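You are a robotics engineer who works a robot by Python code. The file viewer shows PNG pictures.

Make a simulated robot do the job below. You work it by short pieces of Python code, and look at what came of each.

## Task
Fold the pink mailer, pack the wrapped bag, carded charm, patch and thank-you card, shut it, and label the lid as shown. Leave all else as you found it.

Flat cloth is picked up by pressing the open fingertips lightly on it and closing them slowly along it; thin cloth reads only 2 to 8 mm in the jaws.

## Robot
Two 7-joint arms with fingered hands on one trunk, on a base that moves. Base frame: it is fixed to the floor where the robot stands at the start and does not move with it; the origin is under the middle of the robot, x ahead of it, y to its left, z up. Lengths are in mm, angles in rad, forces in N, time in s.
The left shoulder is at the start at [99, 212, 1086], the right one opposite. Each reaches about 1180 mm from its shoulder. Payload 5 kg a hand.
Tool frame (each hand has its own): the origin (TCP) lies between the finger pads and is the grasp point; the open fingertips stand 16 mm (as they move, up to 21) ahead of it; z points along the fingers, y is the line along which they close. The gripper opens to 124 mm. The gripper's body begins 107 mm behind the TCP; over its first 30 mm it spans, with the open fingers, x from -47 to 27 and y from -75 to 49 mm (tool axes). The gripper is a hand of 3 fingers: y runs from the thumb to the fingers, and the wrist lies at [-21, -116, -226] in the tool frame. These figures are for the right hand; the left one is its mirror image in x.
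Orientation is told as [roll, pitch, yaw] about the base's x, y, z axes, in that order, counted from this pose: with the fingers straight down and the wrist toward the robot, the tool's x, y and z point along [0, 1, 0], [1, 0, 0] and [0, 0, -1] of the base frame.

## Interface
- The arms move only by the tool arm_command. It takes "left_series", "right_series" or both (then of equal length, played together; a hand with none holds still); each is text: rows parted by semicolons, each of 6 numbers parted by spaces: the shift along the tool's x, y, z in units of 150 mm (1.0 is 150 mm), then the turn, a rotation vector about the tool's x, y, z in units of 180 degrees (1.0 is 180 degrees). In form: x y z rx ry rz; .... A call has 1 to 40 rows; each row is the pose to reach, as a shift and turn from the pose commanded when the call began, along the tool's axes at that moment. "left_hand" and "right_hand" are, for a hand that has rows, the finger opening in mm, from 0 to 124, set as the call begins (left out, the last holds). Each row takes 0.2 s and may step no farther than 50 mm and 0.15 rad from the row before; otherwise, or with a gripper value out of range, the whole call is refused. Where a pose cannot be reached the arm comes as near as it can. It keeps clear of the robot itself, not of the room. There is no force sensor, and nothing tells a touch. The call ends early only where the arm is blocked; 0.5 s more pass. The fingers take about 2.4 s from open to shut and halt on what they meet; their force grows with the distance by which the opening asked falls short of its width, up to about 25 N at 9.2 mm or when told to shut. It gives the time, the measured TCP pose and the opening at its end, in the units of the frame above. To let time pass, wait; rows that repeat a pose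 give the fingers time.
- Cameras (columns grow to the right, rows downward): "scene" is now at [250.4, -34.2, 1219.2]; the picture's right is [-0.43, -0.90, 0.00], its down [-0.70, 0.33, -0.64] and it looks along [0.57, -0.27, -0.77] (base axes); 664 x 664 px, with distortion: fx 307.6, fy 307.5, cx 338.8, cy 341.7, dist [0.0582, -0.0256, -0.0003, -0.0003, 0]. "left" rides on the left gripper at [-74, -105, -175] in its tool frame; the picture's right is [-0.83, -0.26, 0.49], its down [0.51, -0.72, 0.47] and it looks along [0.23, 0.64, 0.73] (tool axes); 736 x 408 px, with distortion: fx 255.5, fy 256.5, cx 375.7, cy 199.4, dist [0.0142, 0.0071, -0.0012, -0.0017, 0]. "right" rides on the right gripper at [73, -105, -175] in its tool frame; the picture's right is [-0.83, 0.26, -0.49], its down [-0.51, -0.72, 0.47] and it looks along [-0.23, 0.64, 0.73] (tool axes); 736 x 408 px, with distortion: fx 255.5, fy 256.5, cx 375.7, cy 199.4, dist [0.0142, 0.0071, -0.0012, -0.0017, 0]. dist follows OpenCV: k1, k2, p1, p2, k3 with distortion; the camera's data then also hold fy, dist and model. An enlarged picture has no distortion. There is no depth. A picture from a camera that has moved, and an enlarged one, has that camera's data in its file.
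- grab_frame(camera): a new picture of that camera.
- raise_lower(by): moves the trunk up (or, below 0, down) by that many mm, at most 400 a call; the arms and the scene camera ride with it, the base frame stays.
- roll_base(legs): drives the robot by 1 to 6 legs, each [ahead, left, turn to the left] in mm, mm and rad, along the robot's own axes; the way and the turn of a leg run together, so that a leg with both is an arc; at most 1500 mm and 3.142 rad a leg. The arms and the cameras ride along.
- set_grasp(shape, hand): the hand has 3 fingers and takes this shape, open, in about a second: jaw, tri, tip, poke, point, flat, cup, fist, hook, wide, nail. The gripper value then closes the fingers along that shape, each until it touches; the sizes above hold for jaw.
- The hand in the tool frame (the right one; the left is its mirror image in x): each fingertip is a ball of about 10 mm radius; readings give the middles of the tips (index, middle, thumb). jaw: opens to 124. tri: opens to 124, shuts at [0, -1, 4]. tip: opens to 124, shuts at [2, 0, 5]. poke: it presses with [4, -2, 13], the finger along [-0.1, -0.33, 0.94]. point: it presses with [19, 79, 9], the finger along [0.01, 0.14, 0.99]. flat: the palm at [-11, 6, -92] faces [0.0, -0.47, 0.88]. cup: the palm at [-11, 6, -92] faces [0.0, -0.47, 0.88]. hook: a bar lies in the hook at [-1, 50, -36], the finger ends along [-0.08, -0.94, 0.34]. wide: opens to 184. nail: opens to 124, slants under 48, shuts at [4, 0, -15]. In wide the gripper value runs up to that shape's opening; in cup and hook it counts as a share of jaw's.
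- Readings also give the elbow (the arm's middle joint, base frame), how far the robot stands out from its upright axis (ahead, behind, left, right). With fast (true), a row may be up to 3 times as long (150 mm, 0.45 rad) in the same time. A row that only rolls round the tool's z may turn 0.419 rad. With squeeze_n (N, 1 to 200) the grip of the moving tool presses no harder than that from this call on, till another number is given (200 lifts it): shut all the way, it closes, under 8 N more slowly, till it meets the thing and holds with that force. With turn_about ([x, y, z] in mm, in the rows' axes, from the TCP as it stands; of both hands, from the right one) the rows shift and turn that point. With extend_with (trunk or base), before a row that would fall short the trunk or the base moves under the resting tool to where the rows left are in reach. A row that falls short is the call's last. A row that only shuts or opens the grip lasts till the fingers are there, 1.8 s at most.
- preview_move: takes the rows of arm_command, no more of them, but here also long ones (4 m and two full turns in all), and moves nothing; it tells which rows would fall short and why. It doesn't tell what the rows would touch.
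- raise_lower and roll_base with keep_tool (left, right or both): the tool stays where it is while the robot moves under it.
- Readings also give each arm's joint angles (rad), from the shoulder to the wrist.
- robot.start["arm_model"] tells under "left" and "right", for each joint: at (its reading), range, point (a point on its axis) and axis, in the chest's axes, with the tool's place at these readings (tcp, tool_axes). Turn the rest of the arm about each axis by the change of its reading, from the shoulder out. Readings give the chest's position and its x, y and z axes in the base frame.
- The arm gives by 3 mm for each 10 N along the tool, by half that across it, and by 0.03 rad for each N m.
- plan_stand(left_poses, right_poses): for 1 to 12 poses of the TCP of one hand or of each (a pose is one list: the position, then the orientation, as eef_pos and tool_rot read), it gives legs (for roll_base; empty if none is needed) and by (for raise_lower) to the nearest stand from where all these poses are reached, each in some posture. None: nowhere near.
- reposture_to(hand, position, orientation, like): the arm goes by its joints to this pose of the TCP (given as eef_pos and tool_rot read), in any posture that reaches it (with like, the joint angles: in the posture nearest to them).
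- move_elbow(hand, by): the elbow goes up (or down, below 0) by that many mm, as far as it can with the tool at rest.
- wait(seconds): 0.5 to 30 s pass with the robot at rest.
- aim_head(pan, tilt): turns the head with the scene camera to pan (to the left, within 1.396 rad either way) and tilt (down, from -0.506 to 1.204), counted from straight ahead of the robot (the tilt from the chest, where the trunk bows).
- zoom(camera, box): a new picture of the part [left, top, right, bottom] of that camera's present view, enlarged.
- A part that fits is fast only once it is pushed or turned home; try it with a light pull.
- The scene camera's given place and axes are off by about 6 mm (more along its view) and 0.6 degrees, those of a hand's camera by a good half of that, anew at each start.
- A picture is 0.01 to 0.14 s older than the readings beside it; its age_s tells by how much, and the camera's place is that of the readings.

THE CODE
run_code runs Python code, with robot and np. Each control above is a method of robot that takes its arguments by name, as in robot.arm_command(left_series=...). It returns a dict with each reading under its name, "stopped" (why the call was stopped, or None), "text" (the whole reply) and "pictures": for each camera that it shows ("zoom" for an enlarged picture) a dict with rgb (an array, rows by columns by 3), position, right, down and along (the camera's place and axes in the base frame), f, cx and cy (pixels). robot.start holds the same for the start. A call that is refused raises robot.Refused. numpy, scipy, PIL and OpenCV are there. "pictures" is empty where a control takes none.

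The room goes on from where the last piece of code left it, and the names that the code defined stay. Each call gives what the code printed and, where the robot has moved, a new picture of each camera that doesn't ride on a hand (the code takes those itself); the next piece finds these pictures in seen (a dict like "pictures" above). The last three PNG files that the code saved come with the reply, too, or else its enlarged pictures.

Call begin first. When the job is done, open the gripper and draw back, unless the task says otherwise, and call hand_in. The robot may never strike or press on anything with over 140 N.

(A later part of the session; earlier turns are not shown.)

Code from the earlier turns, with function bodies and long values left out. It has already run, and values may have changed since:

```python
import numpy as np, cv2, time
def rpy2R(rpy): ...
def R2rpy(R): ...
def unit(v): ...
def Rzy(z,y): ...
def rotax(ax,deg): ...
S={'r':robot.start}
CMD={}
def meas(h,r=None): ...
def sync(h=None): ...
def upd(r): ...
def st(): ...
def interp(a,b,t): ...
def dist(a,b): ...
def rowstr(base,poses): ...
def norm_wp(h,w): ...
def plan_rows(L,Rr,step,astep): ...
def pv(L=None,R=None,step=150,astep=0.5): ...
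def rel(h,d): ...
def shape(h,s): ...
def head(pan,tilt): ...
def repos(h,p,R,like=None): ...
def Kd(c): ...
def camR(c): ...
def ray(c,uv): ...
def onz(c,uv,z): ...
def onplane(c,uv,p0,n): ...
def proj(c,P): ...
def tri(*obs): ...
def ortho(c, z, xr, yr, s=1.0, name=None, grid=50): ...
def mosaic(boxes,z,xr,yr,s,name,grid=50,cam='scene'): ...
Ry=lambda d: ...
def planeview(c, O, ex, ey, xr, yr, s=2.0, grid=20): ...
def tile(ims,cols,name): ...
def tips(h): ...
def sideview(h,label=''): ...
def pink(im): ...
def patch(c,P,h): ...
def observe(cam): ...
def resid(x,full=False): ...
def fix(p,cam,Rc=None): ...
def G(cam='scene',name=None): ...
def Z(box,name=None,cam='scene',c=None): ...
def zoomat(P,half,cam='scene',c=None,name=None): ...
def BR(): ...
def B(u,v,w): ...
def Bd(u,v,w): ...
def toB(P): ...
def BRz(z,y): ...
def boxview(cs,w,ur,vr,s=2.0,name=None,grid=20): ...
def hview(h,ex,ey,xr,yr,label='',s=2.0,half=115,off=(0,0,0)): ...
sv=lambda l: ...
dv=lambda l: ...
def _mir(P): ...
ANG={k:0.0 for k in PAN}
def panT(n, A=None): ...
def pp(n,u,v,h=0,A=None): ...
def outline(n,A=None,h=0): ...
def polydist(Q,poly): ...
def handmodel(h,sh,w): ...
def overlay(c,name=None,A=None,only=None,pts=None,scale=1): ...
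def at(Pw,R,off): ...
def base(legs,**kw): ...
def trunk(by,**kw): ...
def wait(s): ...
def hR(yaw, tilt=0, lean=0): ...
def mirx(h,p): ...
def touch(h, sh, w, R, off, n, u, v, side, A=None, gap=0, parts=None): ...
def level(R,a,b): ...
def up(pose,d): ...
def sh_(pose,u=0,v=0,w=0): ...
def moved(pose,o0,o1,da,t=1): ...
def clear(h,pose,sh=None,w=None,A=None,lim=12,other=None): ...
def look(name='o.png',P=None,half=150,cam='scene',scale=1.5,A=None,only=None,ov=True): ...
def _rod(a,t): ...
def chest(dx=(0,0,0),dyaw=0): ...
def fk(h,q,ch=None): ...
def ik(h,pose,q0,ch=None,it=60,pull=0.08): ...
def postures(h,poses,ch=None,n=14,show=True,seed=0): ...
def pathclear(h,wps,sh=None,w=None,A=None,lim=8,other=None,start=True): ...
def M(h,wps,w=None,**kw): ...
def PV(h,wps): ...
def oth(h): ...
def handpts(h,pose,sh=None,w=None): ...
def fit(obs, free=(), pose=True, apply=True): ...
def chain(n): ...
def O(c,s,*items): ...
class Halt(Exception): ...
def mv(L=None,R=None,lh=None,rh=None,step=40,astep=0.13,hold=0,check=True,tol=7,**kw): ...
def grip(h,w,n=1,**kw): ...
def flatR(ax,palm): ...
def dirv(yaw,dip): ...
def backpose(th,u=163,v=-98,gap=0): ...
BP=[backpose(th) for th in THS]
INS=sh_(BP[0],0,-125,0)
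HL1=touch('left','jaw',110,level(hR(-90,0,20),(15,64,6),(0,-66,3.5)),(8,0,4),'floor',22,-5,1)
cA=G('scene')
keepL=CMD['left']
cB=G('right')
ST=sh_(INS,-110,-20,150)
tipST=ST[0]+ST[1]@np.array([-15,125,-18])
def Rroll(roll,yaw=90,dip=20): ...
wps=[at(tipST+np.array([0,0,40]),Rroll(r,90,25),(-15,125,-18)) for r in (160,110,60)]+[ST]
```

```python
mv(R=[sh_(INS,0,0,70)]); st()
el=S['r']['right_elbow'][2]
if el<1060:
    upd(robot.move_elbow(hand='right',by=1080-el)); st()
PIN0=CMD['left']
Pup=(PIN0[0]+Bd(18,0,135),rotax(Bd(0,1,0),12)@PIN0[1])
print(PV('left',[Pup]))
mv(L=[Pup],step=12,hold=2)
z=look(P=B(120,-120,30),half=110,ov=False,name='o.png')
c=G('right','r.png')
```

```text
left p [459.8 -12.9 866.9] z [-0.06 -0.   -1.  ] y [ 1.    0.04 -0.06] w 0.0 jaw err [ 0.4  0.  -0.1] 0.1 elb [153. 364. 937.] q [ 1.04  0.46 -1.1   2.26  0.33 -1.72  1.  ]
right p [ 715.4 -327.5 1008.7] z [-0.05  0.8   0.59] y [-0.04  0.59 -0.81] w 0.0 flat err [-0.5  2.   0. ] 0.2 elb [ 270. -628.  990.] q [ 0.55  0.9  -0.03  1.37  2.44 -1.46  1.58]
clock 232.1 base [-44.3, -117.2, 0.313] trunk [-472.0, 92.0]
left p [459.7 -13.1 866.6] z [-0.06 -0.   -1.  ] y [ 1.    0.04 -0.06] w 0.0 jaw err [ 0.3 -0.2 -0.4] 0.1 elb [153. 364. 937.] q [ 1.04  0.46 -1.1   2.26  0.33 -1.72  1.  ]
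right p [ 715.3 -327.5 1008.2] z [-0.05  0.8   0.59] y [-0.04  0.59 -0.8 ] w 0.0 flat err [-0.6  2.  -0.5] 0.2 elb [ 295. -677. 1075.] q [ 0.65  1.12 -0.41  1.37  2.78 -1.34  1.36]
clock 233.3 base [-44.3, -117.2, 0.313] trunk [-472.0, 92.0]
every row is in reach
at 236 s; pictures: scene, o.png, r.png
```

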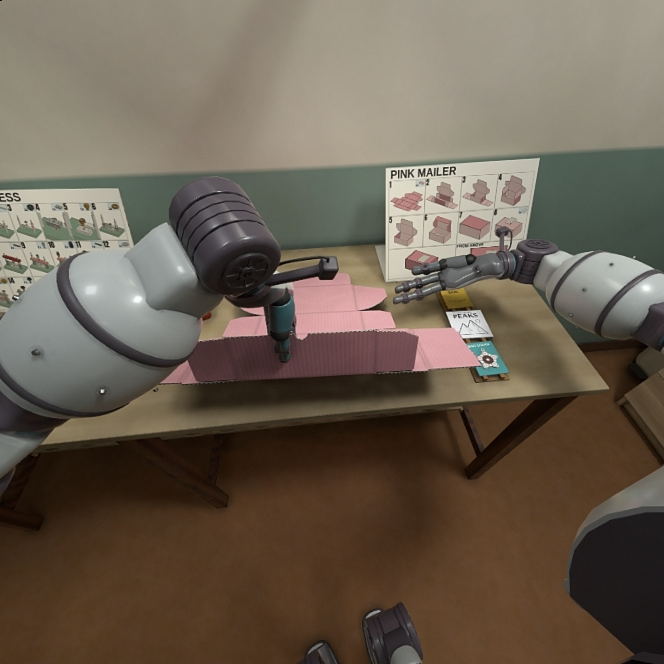

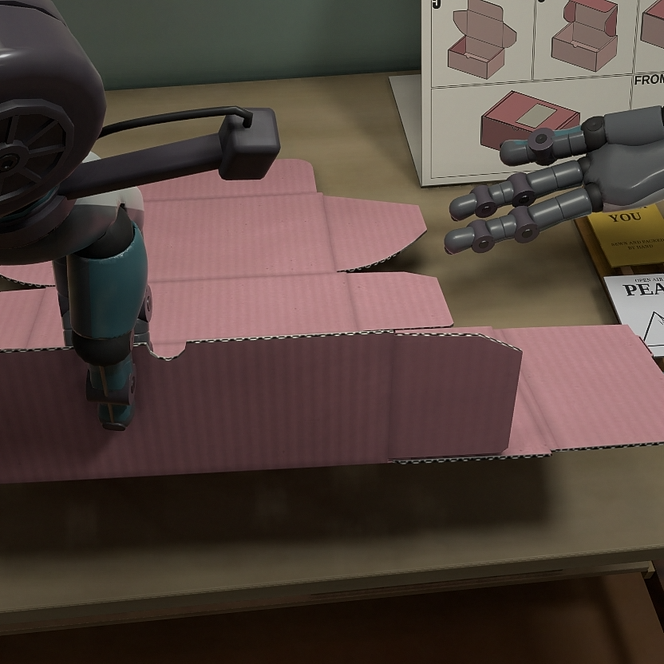

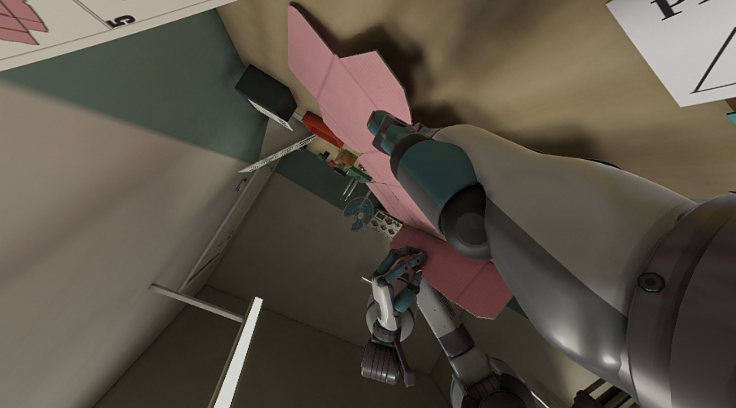

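```python
for a,b in [((426,230),(408,93)),((418,206),(377,51)),((522,351),(477,317))]:
    P,e=tri((z,a),(c,b)); print(toB(P).round(1),e)
for nm,uv in [('ear far',(438,278)),('ear near',(452,321))]:
    print(nm,toB(onplane(z,uv,B(0,-198,0),Bd(0,1,0))).round(1))
print(toB(INS[0]+INS[1]@np.array([-15,125,-18])))
mv(R=[INS],step=15); st()
c=G('right','r.png')
```

```text
[ 209.9 -212.7   52.4] [1.0, 1.0]
[ 259.1 -215.1   38.7] [0.6, 0.6]
[ -65.8 -184.6  231.6] [11.6, 11.6]
ear far [ 110.1 -198.    96.6]
ear near [  59.7 -198.   102.6]
[ 159.365 -223.      28.941]
left p [ 477.3  -13.6 1001.6] z [-0.27 -0.   -0.96] y [ 0.96  0.03 -0.27] w 0.0 jaw err [-0.1 -0.8 -0.4] 0.3 elb [ 271.  369. 1052.] q [ 1.41  0.39 -1.07  2.18  0.87 -1.93  1.13]
right p [ 715.9 -328.7  938.8] z [-0.05  0.8   0.59] y [-0.04  0.59 -0.81] w 0.0 flat err [-0.   0.8  0.1] 0.2 elb [ 281. -624.  998.] q [ 0.6   0.92 -0.21  1.24  2.53 -1.46  1.4 ]
clock 237.8 base [-44.3, -117.2, 0.313] trunk [-472.0, 92.0]
at 238 s; pictures: scene, r.png
```

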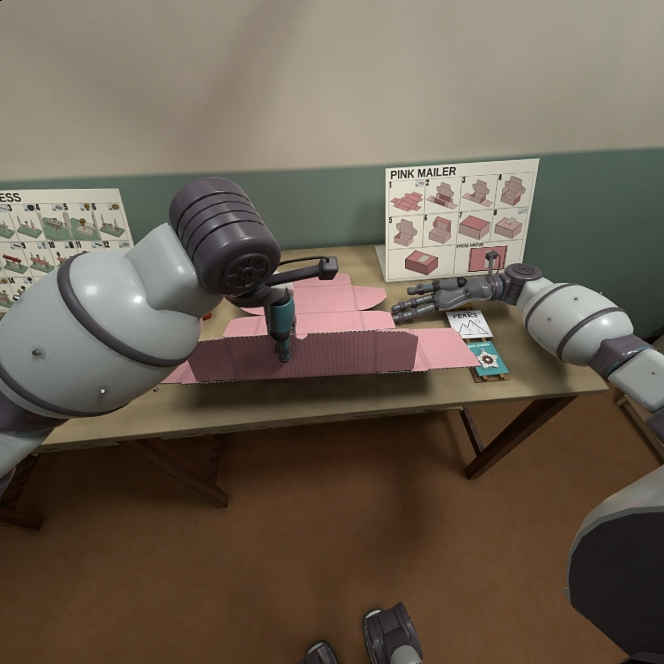

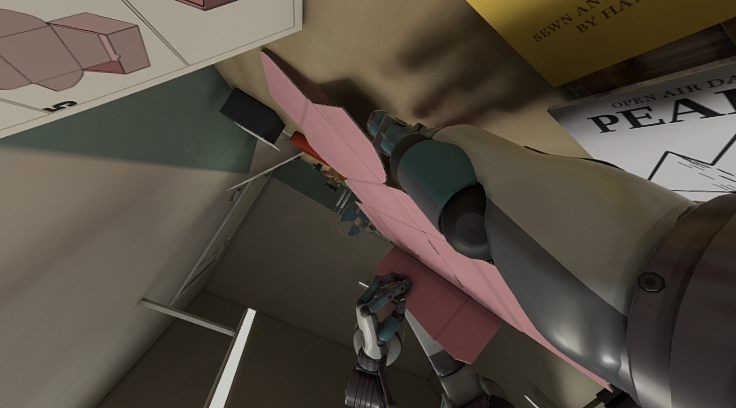

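```python
TIPR=(-15,128,-21)
def backpose(th,u=161,v=-100,gap=0):
    roll=np.interp(th,[0,27,45,70,130],[-14,-14,2,35,90]); yaw=90+min(th,60)/60*8; dip=np.interp(th,[0,30,60,130],[20,20,20,28])
    return at(pp('B',u,v,-12.4-gap,{'B':th}),Rroll(roll,yaw,dip),TIPR)
P27=backpose(28); print(clear('right',P27,A={'B':28}))
mv(L=[up(CMD['left'],12)],step=12)
mv(R=[sh_(P27,-28,-125,0)],step=15); mv(R=[sh_(P27,-28,-6,0)],step=12); st()
z=look(P=B(120,-120,30),half=110,ov=False,name='o.png'); c=G('right','r.png')
```

```text
{'B': (1.8, 'middle'), 'lid': (8.1, 'middle'), 'eBR': (-10.5, 'middle'), 'wR': (-0.8, 'thumb')}
left p [ 477.3  -12.3 1014.6] z [-0.27 -0.01 -0.96] y [ 0.96  0.04 -0.27] w 0.0 jaw err [-0.1  0.5  0.6] 0.3 elb [ 279.  376. 1068.] q [ 1.46  0.4  -1.08  2.18  0.91 -1.93  1.16]
right p [ 705.7 -212.3  938. ] z [0.15 0.81 0.57] y [-0.18  0.59 -0.79] w 0.0 flat err [-0.6  0.3  0.5] 0.3 elb [ 254. -600.  950.] q [ 0.52  0.8  -0.16  1.5   2.38 -1.18  1.75]
clock 241.7 base [-44.3, -117.2, 0.313] trunk [-472.0, 92.0]
at 242 s; pictures: scene, o.png, r.png
```

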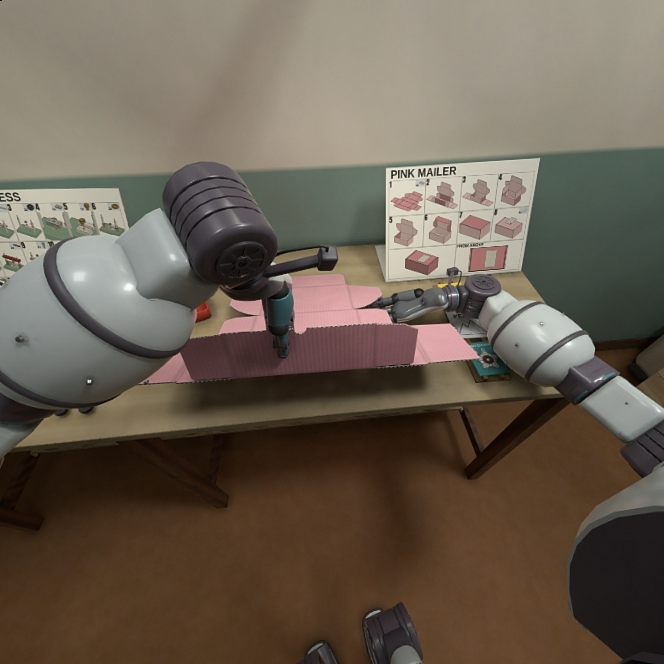

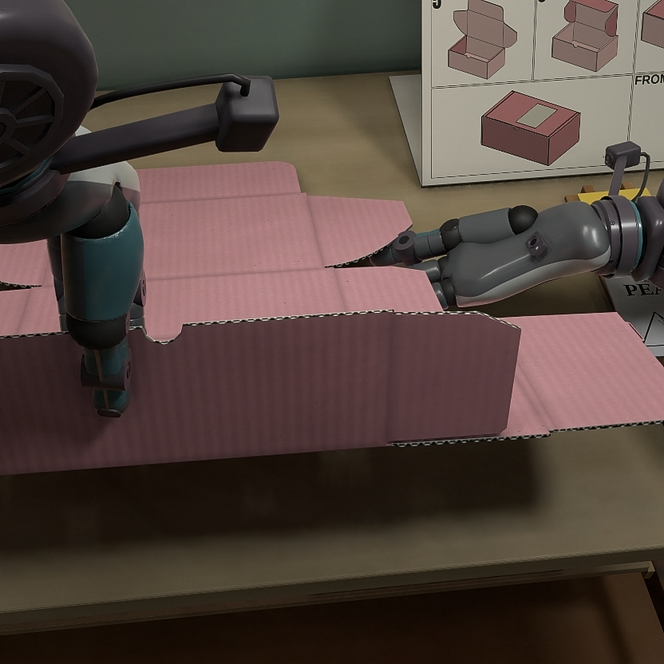

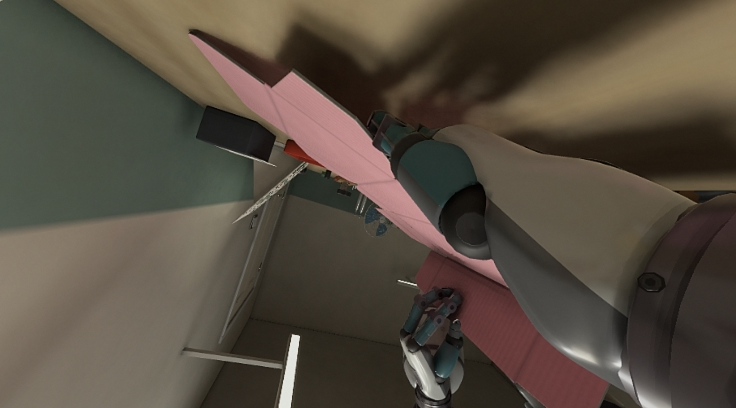

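```python
Pdn=(PIN0[0]+Bd(-4,0,0),rotax(Bd(0,1,0),-4)@PIN0[1])
mv(L=[(CMD['left'][0]+Bd(-12,0,-70),PIN0[1]),up(Pdn,3)],R=[sh_(P27,-8,-4,0),sh_(P27,-4,-4,0)],step=10,hold=2); st()
ANG['B']=22
z=look(P=B(100,-80,30),half=150)
```

```text
left p [454.1 -12.2 869.4] z [ 0.01 -0.   -1.  ] y [1.   0.03 0.01] w 0.0 jaw err [-1.3  0.7 -0.6] 0.2 elb [ 203.  425. 1031.] q [ 1.34  0.56 -1.44  2.3   0.38 -1.59  1.3 ]
right p [ 729.7 -209.4  937.9] z [0.14 0.81 0.57] y [-0.18  0.59 -0.79] w 119.1 flat err [-0.6  1.1  0.4] 0.2 elb [ 277. -584.  949.] q [ 0.59  0.79 -0.18  1.44  2.37 -1.21  1.76]
clock 246.5 base [-44.3, -117.2, 0.313] trunk [-472.0, 92.0]
at 247 s; pictures: scene, o.png
```

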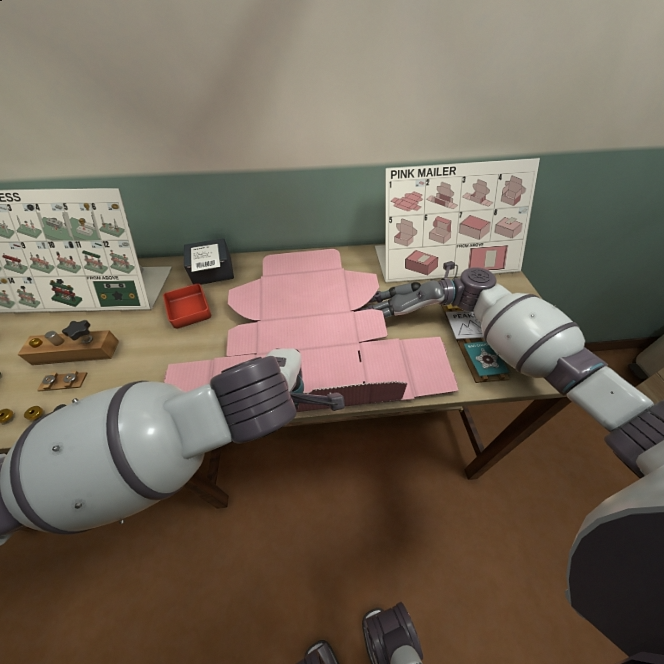

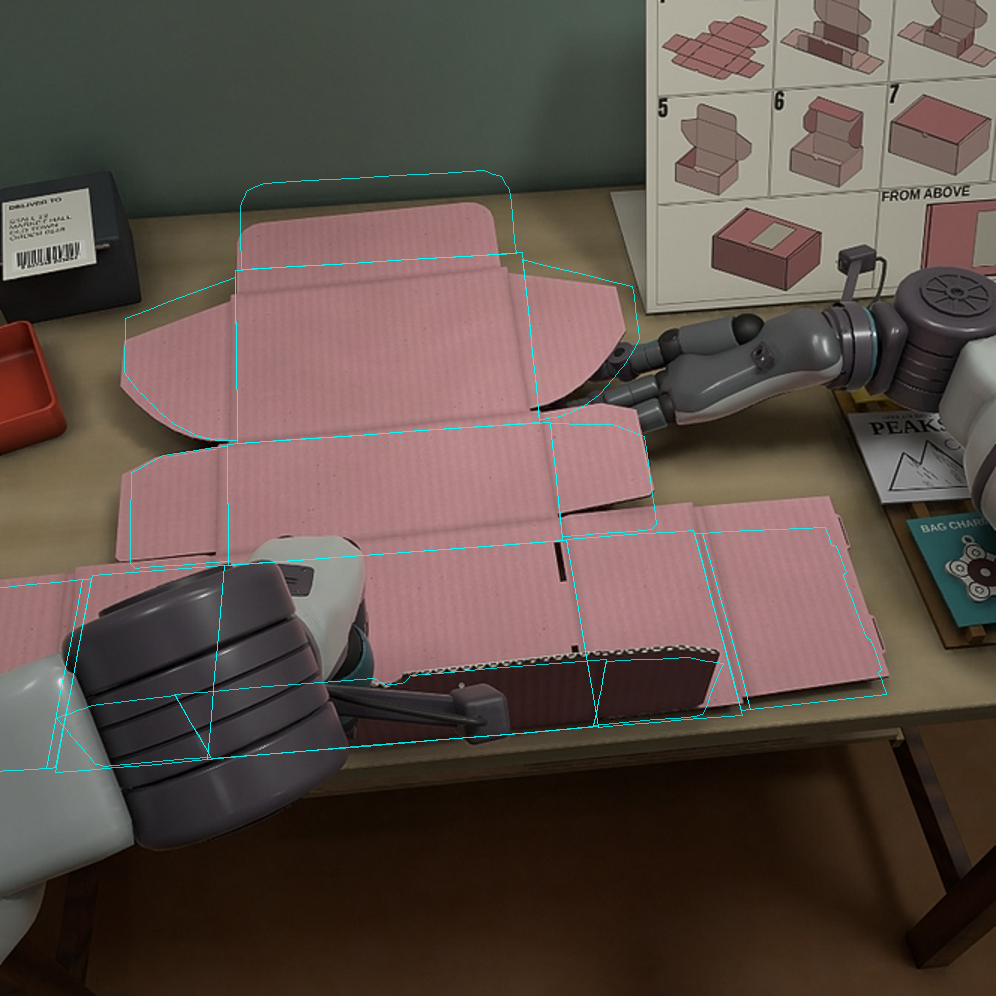

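```python
grip('left',50)
mv(L=[sh_(CMD['left'],10,0,75)],step=20)
w1=sh_(HL1,0,20,125)
print(pathclear('left',[w1],w=110),PV('left',[w1,up(HL1,40),HL1]))
mv(L=[w1],lh=110); st()
tp=np.array(S['r']['left_fingertips']); print(tp)
R_=level(hR(-90,0,18),(tp[0]+[0,0,1.0]) ,tp[2])
HL1=touch('left','jaw',None,R_,(-4,0,4),'floor',25,-15,1,gap=-3.5)
print(clear('left',HL1,A={'B':103,'lid':3},lim=30))
mv(L=[up(HL1,45)]); mv(L=[HL1],step=6,hold=1); print(toB(tips('left')),toB(tips('right')))
ANG['B']=28
z=look(P=B(100,-40,30),half=160)
```

```text
{} every row is in reach
left p [548.8 -33.4 944.8] z [ 0.34  0.02 -0.94] y [ 0.   -1.   -0.02] w 108.9 jaw err [-1.2 -0.1 -1.6] 0.2 elb [ 263.  453. 1194.] q [ 1.77  0.59 -1.58  2.    1.4  -0.83 -0.61]
right p [ 729.8 -209.5  937.9] z [0.14 0.81 0.57] y [-0.18  0.59 -0.79] w 119.1 flat err [-0.5  1.   0.4] 0.2 elb [ 274. -588.  948.] q [ 0.59  0.79 -0.18  1.44  2.37 -1.21  1.76]
clock 253.3 base [-44.3, -117.2, 0.313] trunk [-472.0, 92.0]
[[ -8.5  63.5   5.1]
 [ 16.3  64.8   5.3]
 [  0.2 -65.7   2.4]]
{'floor': (-3.5, 'thumb'), 'B': (16.4, 'middle'), 'lid': (-16.1, 'wrist'), 'tuck': (-16.1, 'wrist'), 'wL': (-14.7, 'wrist'), 'table': (-0.7, 'thumb')}
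[[ 21.602 -77.537  16.743]
 [ 44.322 -75.66   24.399]
 [ 29.795  50.869  16.232]] [[ 183.876 -116.596   24.605]
 [ 150.239 -105.069   18.755]
 [ 222.241 -168.742   38.844]]
at 257 s; pictures: scene, o.png
```

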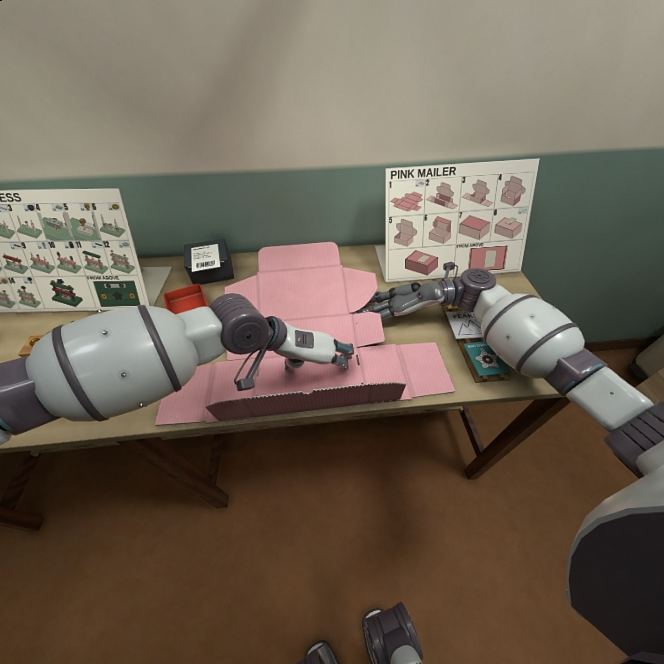

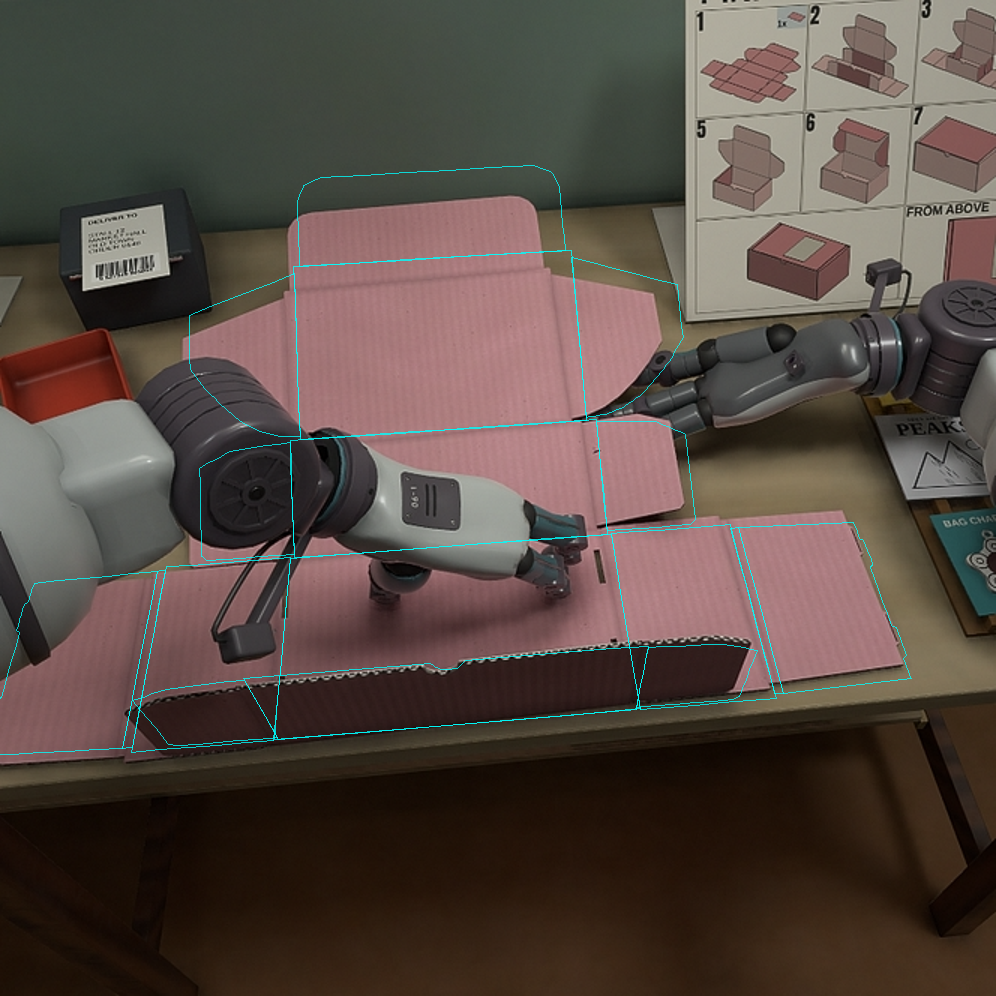

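```python
fit(O(z,1.5,('iR',-72,-326.7,903,664),('iR',72,-326.7,841,511),('floor',41,-121.8,599,566),('oR',78.5,-226,718,517),('oL',-78.5,226,125,759),('lid',325.5,-117.5,549,268),('lid',325.5,117.5,284,292),('B',174.5,-125.5,586,419)),['B','lid'])
THS=[30,40,50,62,74,84,92]
BP=[backpose(th,u=160,v=-95) for th in THS]
for th,P in zip(THS,BP): print(th,clear('right',P,A={'B':th,'lid':0},lim=5),clear('left',CMD['left'],A={'B':th,'lid':0},lim=5))
mv(R=BP,step=8,hold=2); ANG['B']=88; ANG['lid']=0; st(); print(toB(tips('right')))
z=look(P=B(60,-40,120),half=190)
```

```text
o [537.7 -43.2 798.5] a 2.08 {'B': np.float64(24.8), 'lid': np.float64(-8.2)} res [0.3 0.4 0.9 0.6 1.  1.9 1.1 3.1]
30 {'B': (4.6, 'middle'), 'eBR': (-11.0, 'middle'), 'wR': (-3.0, 'thumb')} {'floor': (-3.5, 'thumb'), 'table': (-0.7, 'thumb')}
40 {'eBR': (-4.4, 'middle'), 'wR': (-1.4, 'thumb')} {'floor': (-3.5, 'thumb'), 'table': (-0.7, 'thumb')}
50 {'eBR': (2.6, 'middle'), 'wR': (1.7, 'thumb')} {'floor': (-3.5, 'thumb'), 'table': (-0.7, 'thumb')}
62 {} {'floor': (-3.5, 'thumb'), 'table': (-0.7, 'thumb')}
74 {} {'floor': (-3.5, 'thumb'), 'table': (-0.7, 'thumb')}
84 {} {'floor': (-3.5, 'thumb'), 'table': (-0.7, 'thumb')}
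92 {} {'floor': (-3.5, 'thumb'), 'table': (-0.7, 'thumb')}
left p [563.  -63.  818.7] z [ 0.31 -0.02 -0.95] y [ 0.01 -1.    0.02] w 109.4 jaw err [-1.5 -0.   3.7] 1.5 elb [ 269.  418. 1119.] q [ 1.6   0.5  -1.64  1.83  1.32 -0.69 -0.69]
right p [ 578.5 -206.6  978. ] z [-0.79  0.58  0.21] y [ 0.35  0.7  -0.63] w 119.1 flat err [ 1.8  0.5 -0. ] 0.8 elb [ 291. -580.  955.] q [ 0.64  0.78 -0.13  1.57  2.15 -1.64  0.82]
clock 263.4 base [-44.3, -117.2, 0.313] trunk [-472.0, 92.0]
[[ 109.706  -95.421  112.446]
 [  94.315  -96.086   81.166]
 [ 131.135 -131.829  162.44 ]]
at 263 s; pictures: scene, o.png
```

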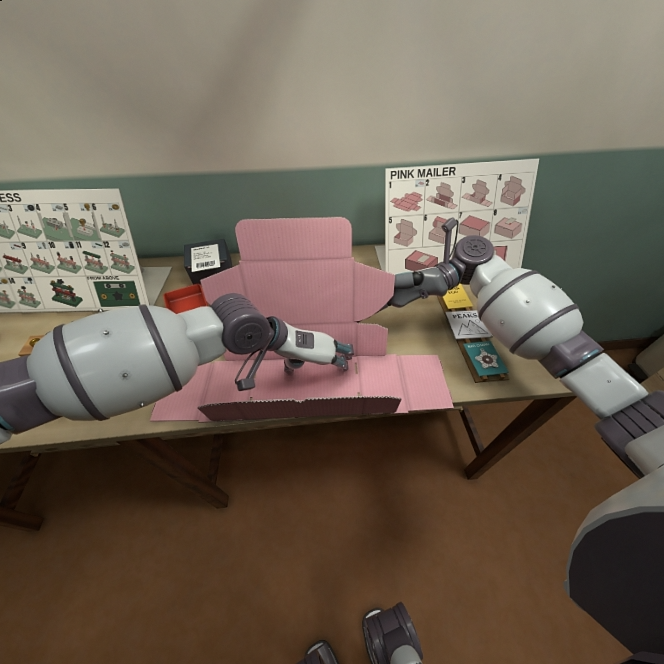

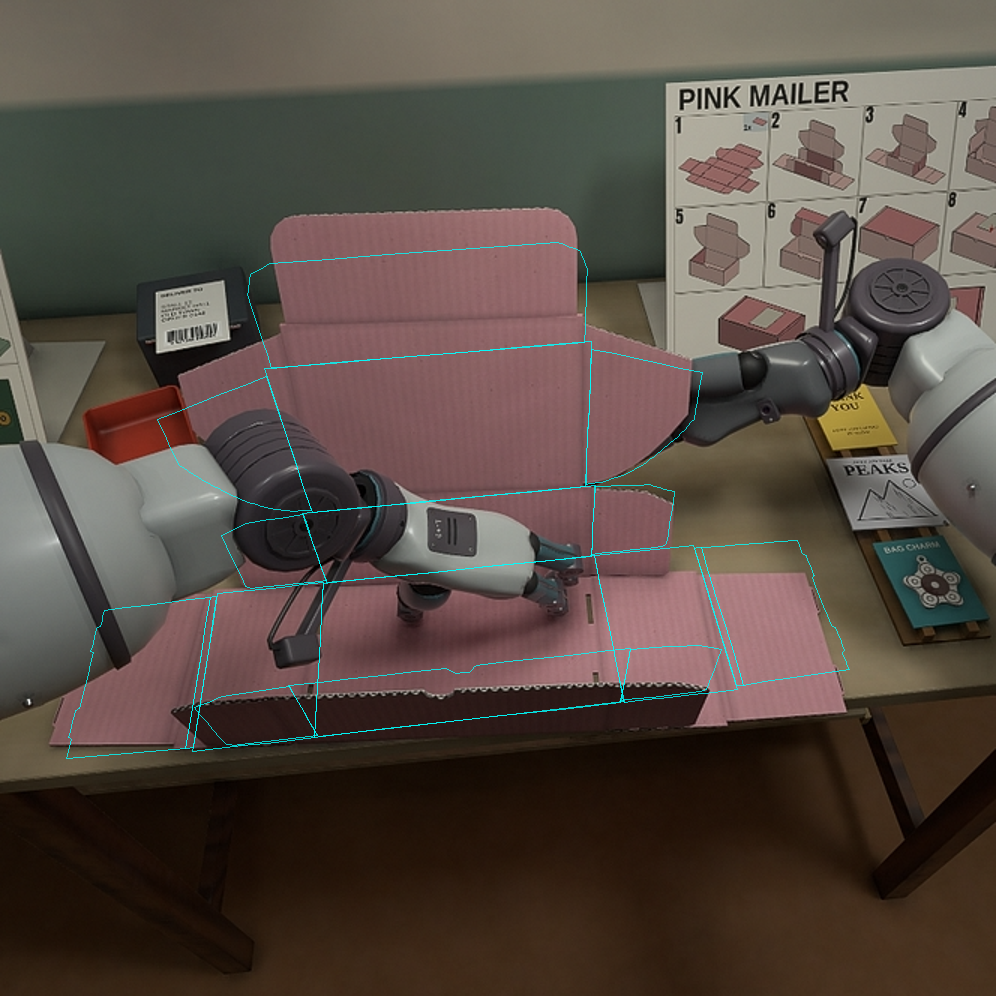

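```python
fit(O(z,1.5,('iR',-72,-326.7,845,711),('iR',72,-326.7,806,573),('floor',41,-121.8,590,609),('iL',-72,326.7,50,743),('lid',325.5,-117.5,583,315),('lid',325.5,117.5,279,324),('wL',288,205,178,374),('eBR',156.6,-198.3,672,504),('F',-165,0,439,696)),['B','lid','F'])
mv(R=[backpose(62,160,-95),backpose(40,160,-95,gap=8)],step=12,hold=2)
mv(L=[up(CMD['left'],125)],step=25)
ANG['B']=42; ANG['lid']=-5
z=look(P=B(60,-40,80),half=190)
```

```text
o [524.7 -32.7 798.5] a -2.63 {'B': np.float64(74.2), 'lid': np.float64(-5.7), 'F': np.float64(83.4)} res [1.2 1.7 1.4 0.2 0.5 1.2 0.8 1.2 0.2]
at 269 s; pictures: scene, o.png
```

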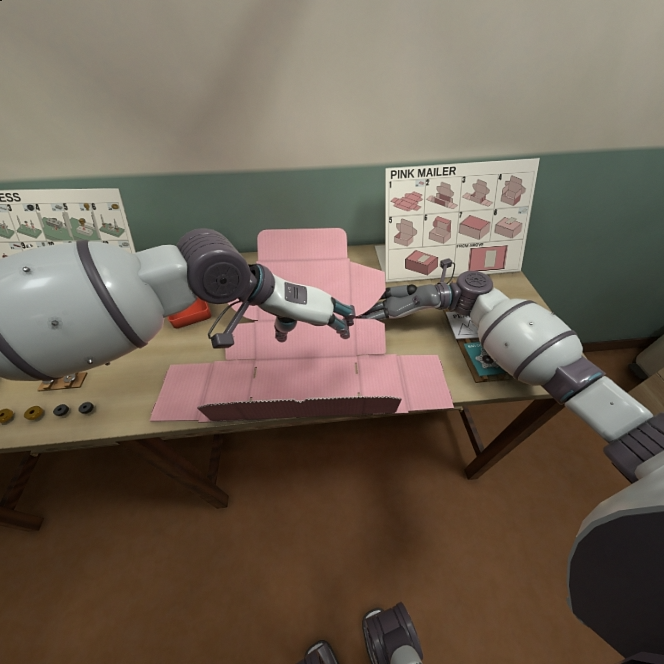

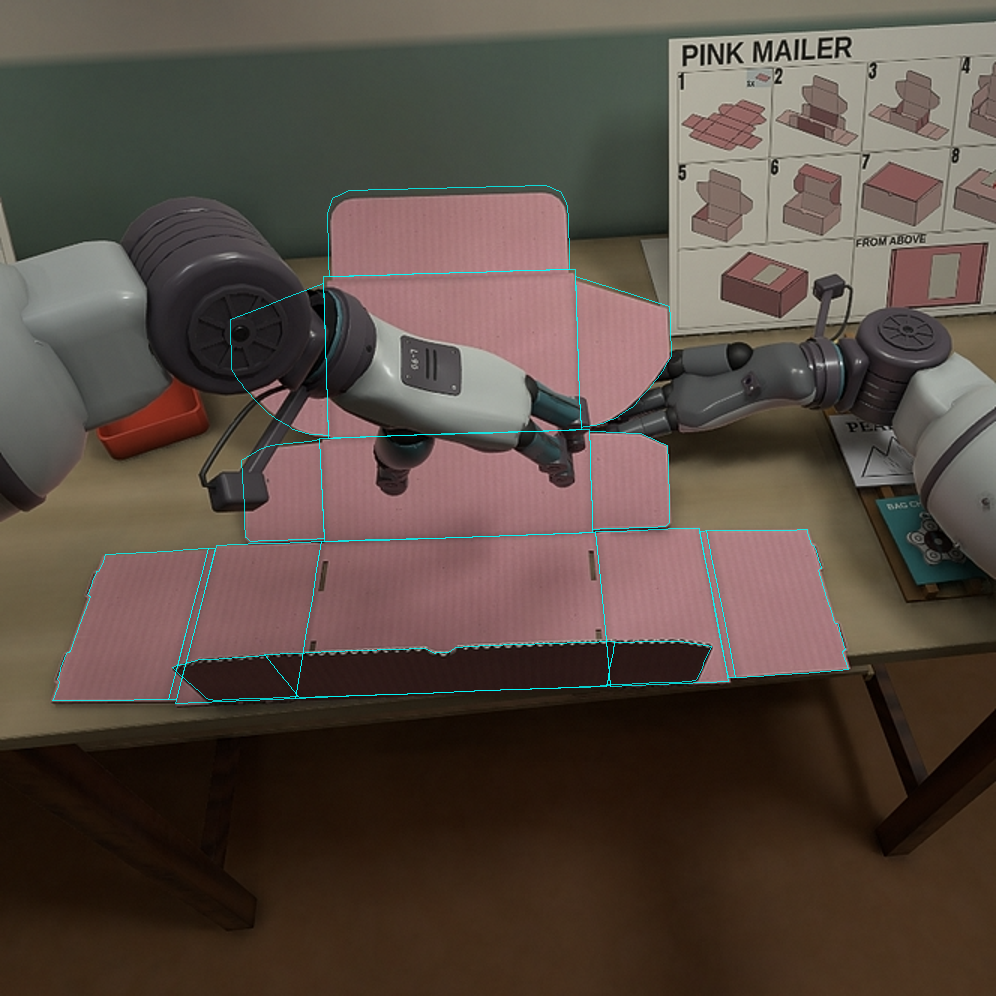

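```python
for w in (20,35,50,70):
    for tilt in (-5,0,5,10):
        R_=hR(0,tilt)
        P,r_,N=handmodel('left','jaw',w); th=P[[i for i,n in enumerate(N) if n=='thumb'][-1]]
        Pq=at(B(-78-1.4-11-1.5,-85,16),R_,th)
        Pw,r_,N=handpts('left',Pq,'jaw',w); f=np.array([n in('index','middle') for n in N])
        Pq=up(Pq,2.8-(toB(Pw)[f,2]-r_[f]).min())
        lim=[t for t in range(95,140) if min([v[0] for k,v in clear('left',Pq,'jaw',w,{'B':t,'lid':3}).items() if k in('B','lid','wR','wL','tuck','eBR')]+[99])>0][-1]
        Pw,r_,N=handpts('left',Pq,'jaw',w)
        print(w,tilt,'finger u',toB(Pw)[[i for i,n in enumerate(N) if n=='index'][-1]].round(),'limit',lim,clear('left',Pq,'jaw',w,lim=5))
```

```text
20 -5 finger u [-50. -93.  14.] limit 123 {'floor': (-0.0, 'middle'), 'F': (-5.8, 'thumb'), 'table': (2.8, 'middle')}
20 0 finger u [-50. -93.  14.] limit 126 {'floor': (-0.0, 'index'), 'F': (-0.1, 'thumb'), 'table': (2.8, 'index')}
20 5 finger u [-50. -93.  14.] limit 129 {'floor': (-0.0, 'index'), 'F': (0.3, 'thumb'), 'table': (2.8, 'index')}
20 10 finger u [-50. -93.  14.] limit 131 {'floor': (-0.0, 'index'), 'F': (0.7, 'thumb'), 'table': (2.0, 'thumb')}
35 -5 finger u [-35. -93.  14.] limit 122 {'floor': (-0.0, 'middle'), 'F': (-11.9, 'thumb'), 'table': (2.8, 'middle')}
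35 0 finger u [-35. -93.  14.] limit 124 {'floor': (-0.0, 'index'), 'F': (-5.6, 'thumb'), 'table': (2.8, 'index')}
35 5 finger u [-35. -93.  14.] limit 127 {'floor': (-0.0, 'index'), 'F': (0.4, 'thumb'), 'table': (2.8, 'index')}
35 10 finger u [-36. -93.  14.] limit 129 {'floor': (-0.0, 'index'), 'F': (1.0, 'thumb'), 'table': (0.8, 'thumb')}
50 -5 finger u [-20. -93.  14.] limit 119 {'floor': (-0.0, 'middle'), 'F': (-16.5, 'thumb'), 'table': (2.8, 'middle')}
50 0 finger u [-20. -93.  14.] limit 122 {'floor': (-0.0, 'index'), 'F': (-11.7, 'thumb'), 'table': (2.8, 'index')}
50 5 finger u [-20. -93.  14.] limit 125 {'floor': (-0.0, 'index'), 'F': (-4.9, 'thumb'), 'table': (2.8, 'index')}
50 10 finger u [-21. -93.  14.] limit 128 {'floor': (-0.0, 'index'), 'F': (1.3, 'thumb'), 'table': (-0.0, 'thumb')}
70 -5 finger u [ -0. -93.  14.] limit 116 {'floor': (-0.0, 'middle'), 'F': (-15.4, 'thumb'), 'table': (2.8, 'middle')}
70 0 finger u [  0. -93.  14.] limit 119 {'floor': (-0.0, 'index'), 'F': (-20.0, 'thumb'), 'table': (2.8, 'index')}
70 5 finger u [ -0. -93.  14.] limit 122 {'floor': (-0.0, 'index'), 'F': (-13.6, 'thumb'), 'table': (1.9, 'thumb')}
70 10 finger u [ -1. -93.  14.] limit 125 {'floor': (-0.0, 'index'), 'F': (-6.1, 'thumb'), 'table': (-0.4, 'thumb')}
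at 269 s; pictures: none, as the robot has not moved
```

```python
def straddle(h,w,tilt,v,press=7,F0=78):
    R_=hR(0,tilt); P,r_,N=handpts(h,(np.zeros(3),np.eye(3)),'jaw',w); th=P[[i for i,n in enumerate(N) if n=='thumb'][-1]]
    Pq=at(B(-F0-1.4-11-2,v,16),R_,th); Pw,r_,N=handpts(h,Pq,'jaw',w); f=np.array([n in('index','middle') for n in N])
    return up(Pq,2.8-press-(toB(Pw)[f,2]-r_[f]).min())
HS=straddle('left',45,8,-80)
w1=up(HS,125)
print(pathclear('left',[w1],w=45,other=oth('right')))
mv(L=[w1],lh=45); grip('left',45)
HS=straddle('left',S['r']['left_width'],8,-80,press=5)
print(pathclear('left',[sh_(HS,-8,0,110),sh_(HS,-8,0,40),up(HS,10)]))
mv(L=[sh_(HS,-8,0,110),sh_(HS,-8,0,40),up(HS,14)],step=20); mv(L=[HS],step=5,hold=1); st(); print(toB(tips('left')))
z=look(P=B(30,-40,60),half=150)
```

```text
{}
{'F': (-1.0, 'thumb', '3/11'), 'floor': (4.8, 'thumb', '11/11'), 'table': (4.3, 'thumb', '11/11')}
!! off left [ 1.  -1.5  7.9] 0.8
left p [ 462.4 -111.4  816. ] z [ 0.15 -0.01 -0.99] y [ 0.99 -0.05  0.15] w 44.4 jaw err [ 1.  -1.5  7.9] 0.8 elb [212. 346. 960.] q [ 1.2   0.39 -1.53  2.19  0.05 -1.54  1.28]
right p [ 694.9 -192.7  950. ] z [-0.   0.8  0.6] y [-0.05  0.6  -0.8 ] w 119.1 flat err [-1.   0.4 -1.7] 0.3 elb [ 261. -584.  938.] q [ 0.55  0.76 -0.15  1.51  2.34 -1.22  1.61]
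clock 275.4 base [-44.3, -117.2, 0.313] trunk [-472.0, 92.0]
[[-26.461 -90.548  17.1  ]
 [-26.999 -65.746  18.135]
 [-91.052 -81.318   8.456]]
at 275 s; pictures: scene, o.png
```

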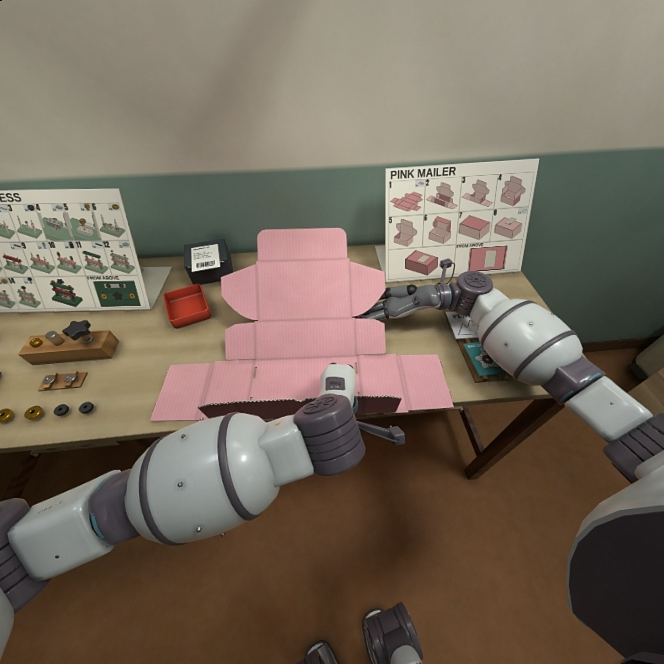

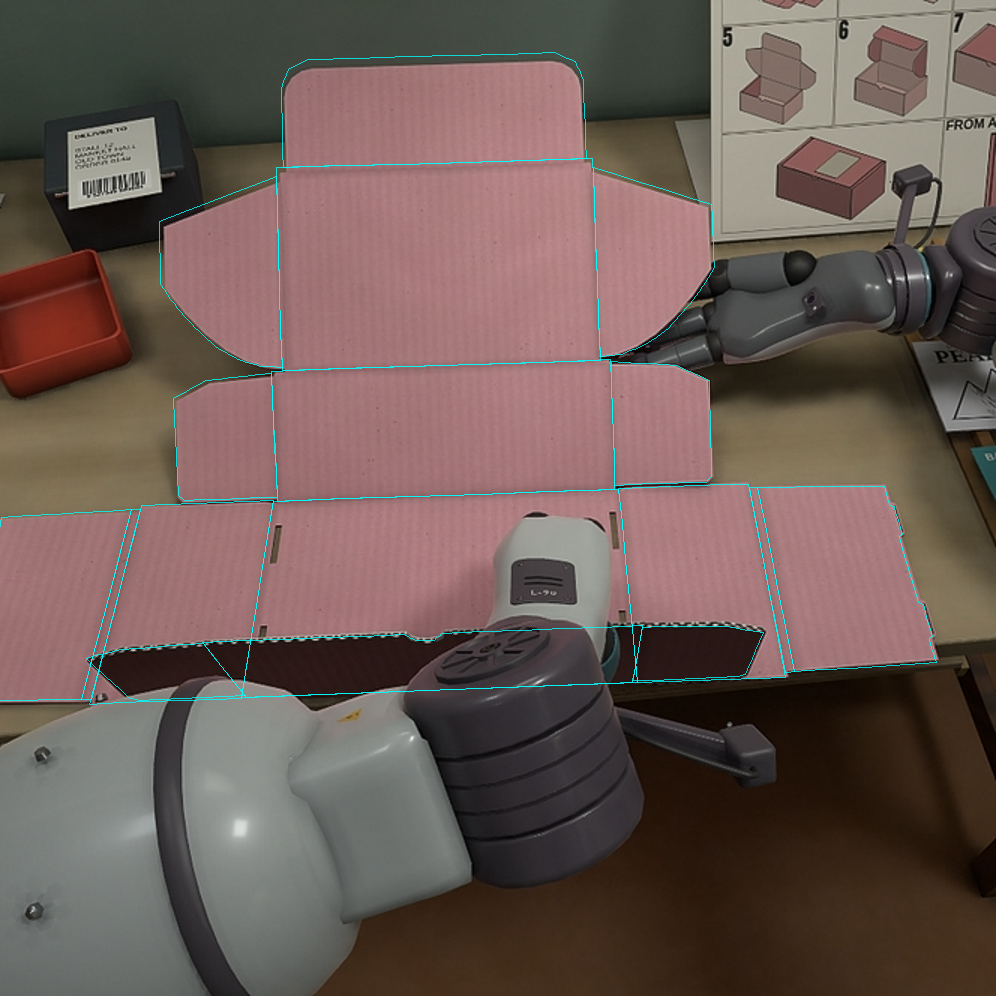

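```python
BP=[backpose(th,u=160,v=-92,gap=-5*min(1,(th-40)/30)) for th in [42,52,64,76,88,100]]
mv(R=BP,step=8,hold=2); ANG['B']=100; ANG['lid']=0; print(toB(tips('right')),toB(tips('left')))
z=look(P=B(30,-40,120),half=190)
```

```text
[[  88.369  -90.009  114.54 ]
 [  75.306  -91.025   81.553]
 [ 105.901 -125.271  166.501]] [[-28.338 -87.657  15.438]
 [-27.59  -64.258  15.851]
 [-92.961 -78.754   6.692]]
at 281 s; pictures: scene, o.png
```

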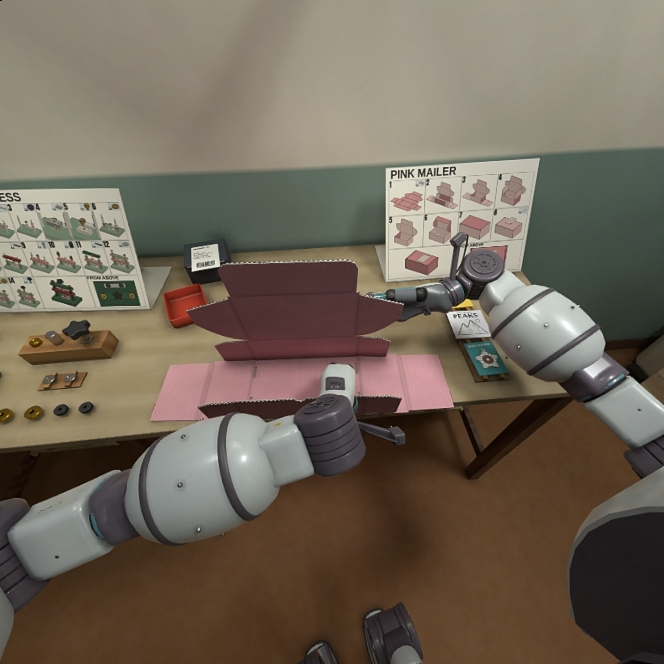

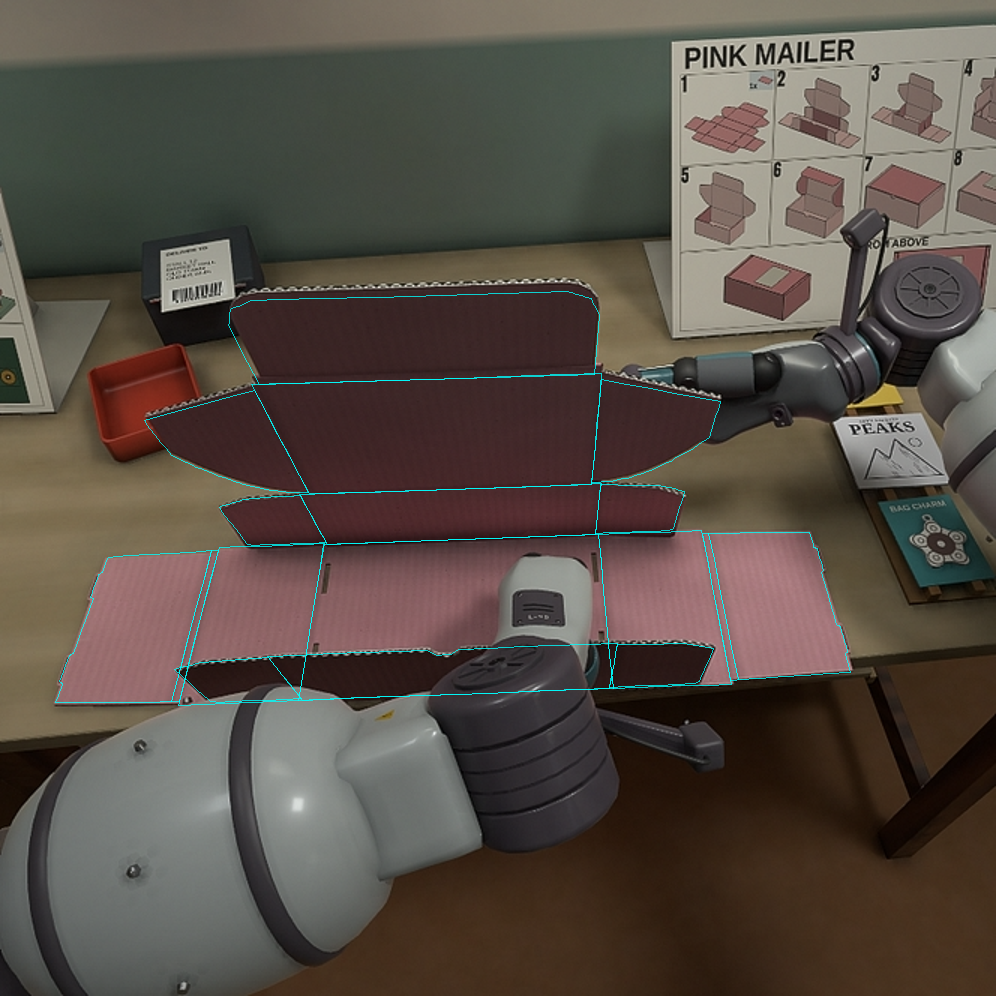

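```python
BP2=[backpose(th,u=160,v=-92,gap=-5) for th in [108,115,121,127]]
print(clear('right',BP2[-1],A={'B':127},lim=20,other=oth('left')))
mv(R=BP2,step=6,hold=3); ANG['B']=127; print(toB(tips('right')),toB(tips('left')))
z1=look('o1.png',P=B(0,-40,120),half=220)
mv(R=[BP2[1],BP[-1],BP[-2],backpose(76,160,-92,gap=6)],step=10,hold=4); ANG['B']=86
z=look(P=B(30,-40,120),half=190)
```

```text
{'B': (-4.5, 'middle'), 'lid': (5.4, 'middle'), 'eBR': (15.6, 'middle'), 'wR': (17.7, 'middle')}
[[  40.017  -88.521  107.02 ]
 [  39.17   -90.816   71.61 ]
 [  44.541 -121.756  162.928]] [[-28.194 -86.827  15.485]
 [-27.785 -62.926  15.132]
 [-94.095 -78.695   7.242]]
at 289 s; pictures: scene, o1.png, o.png
```

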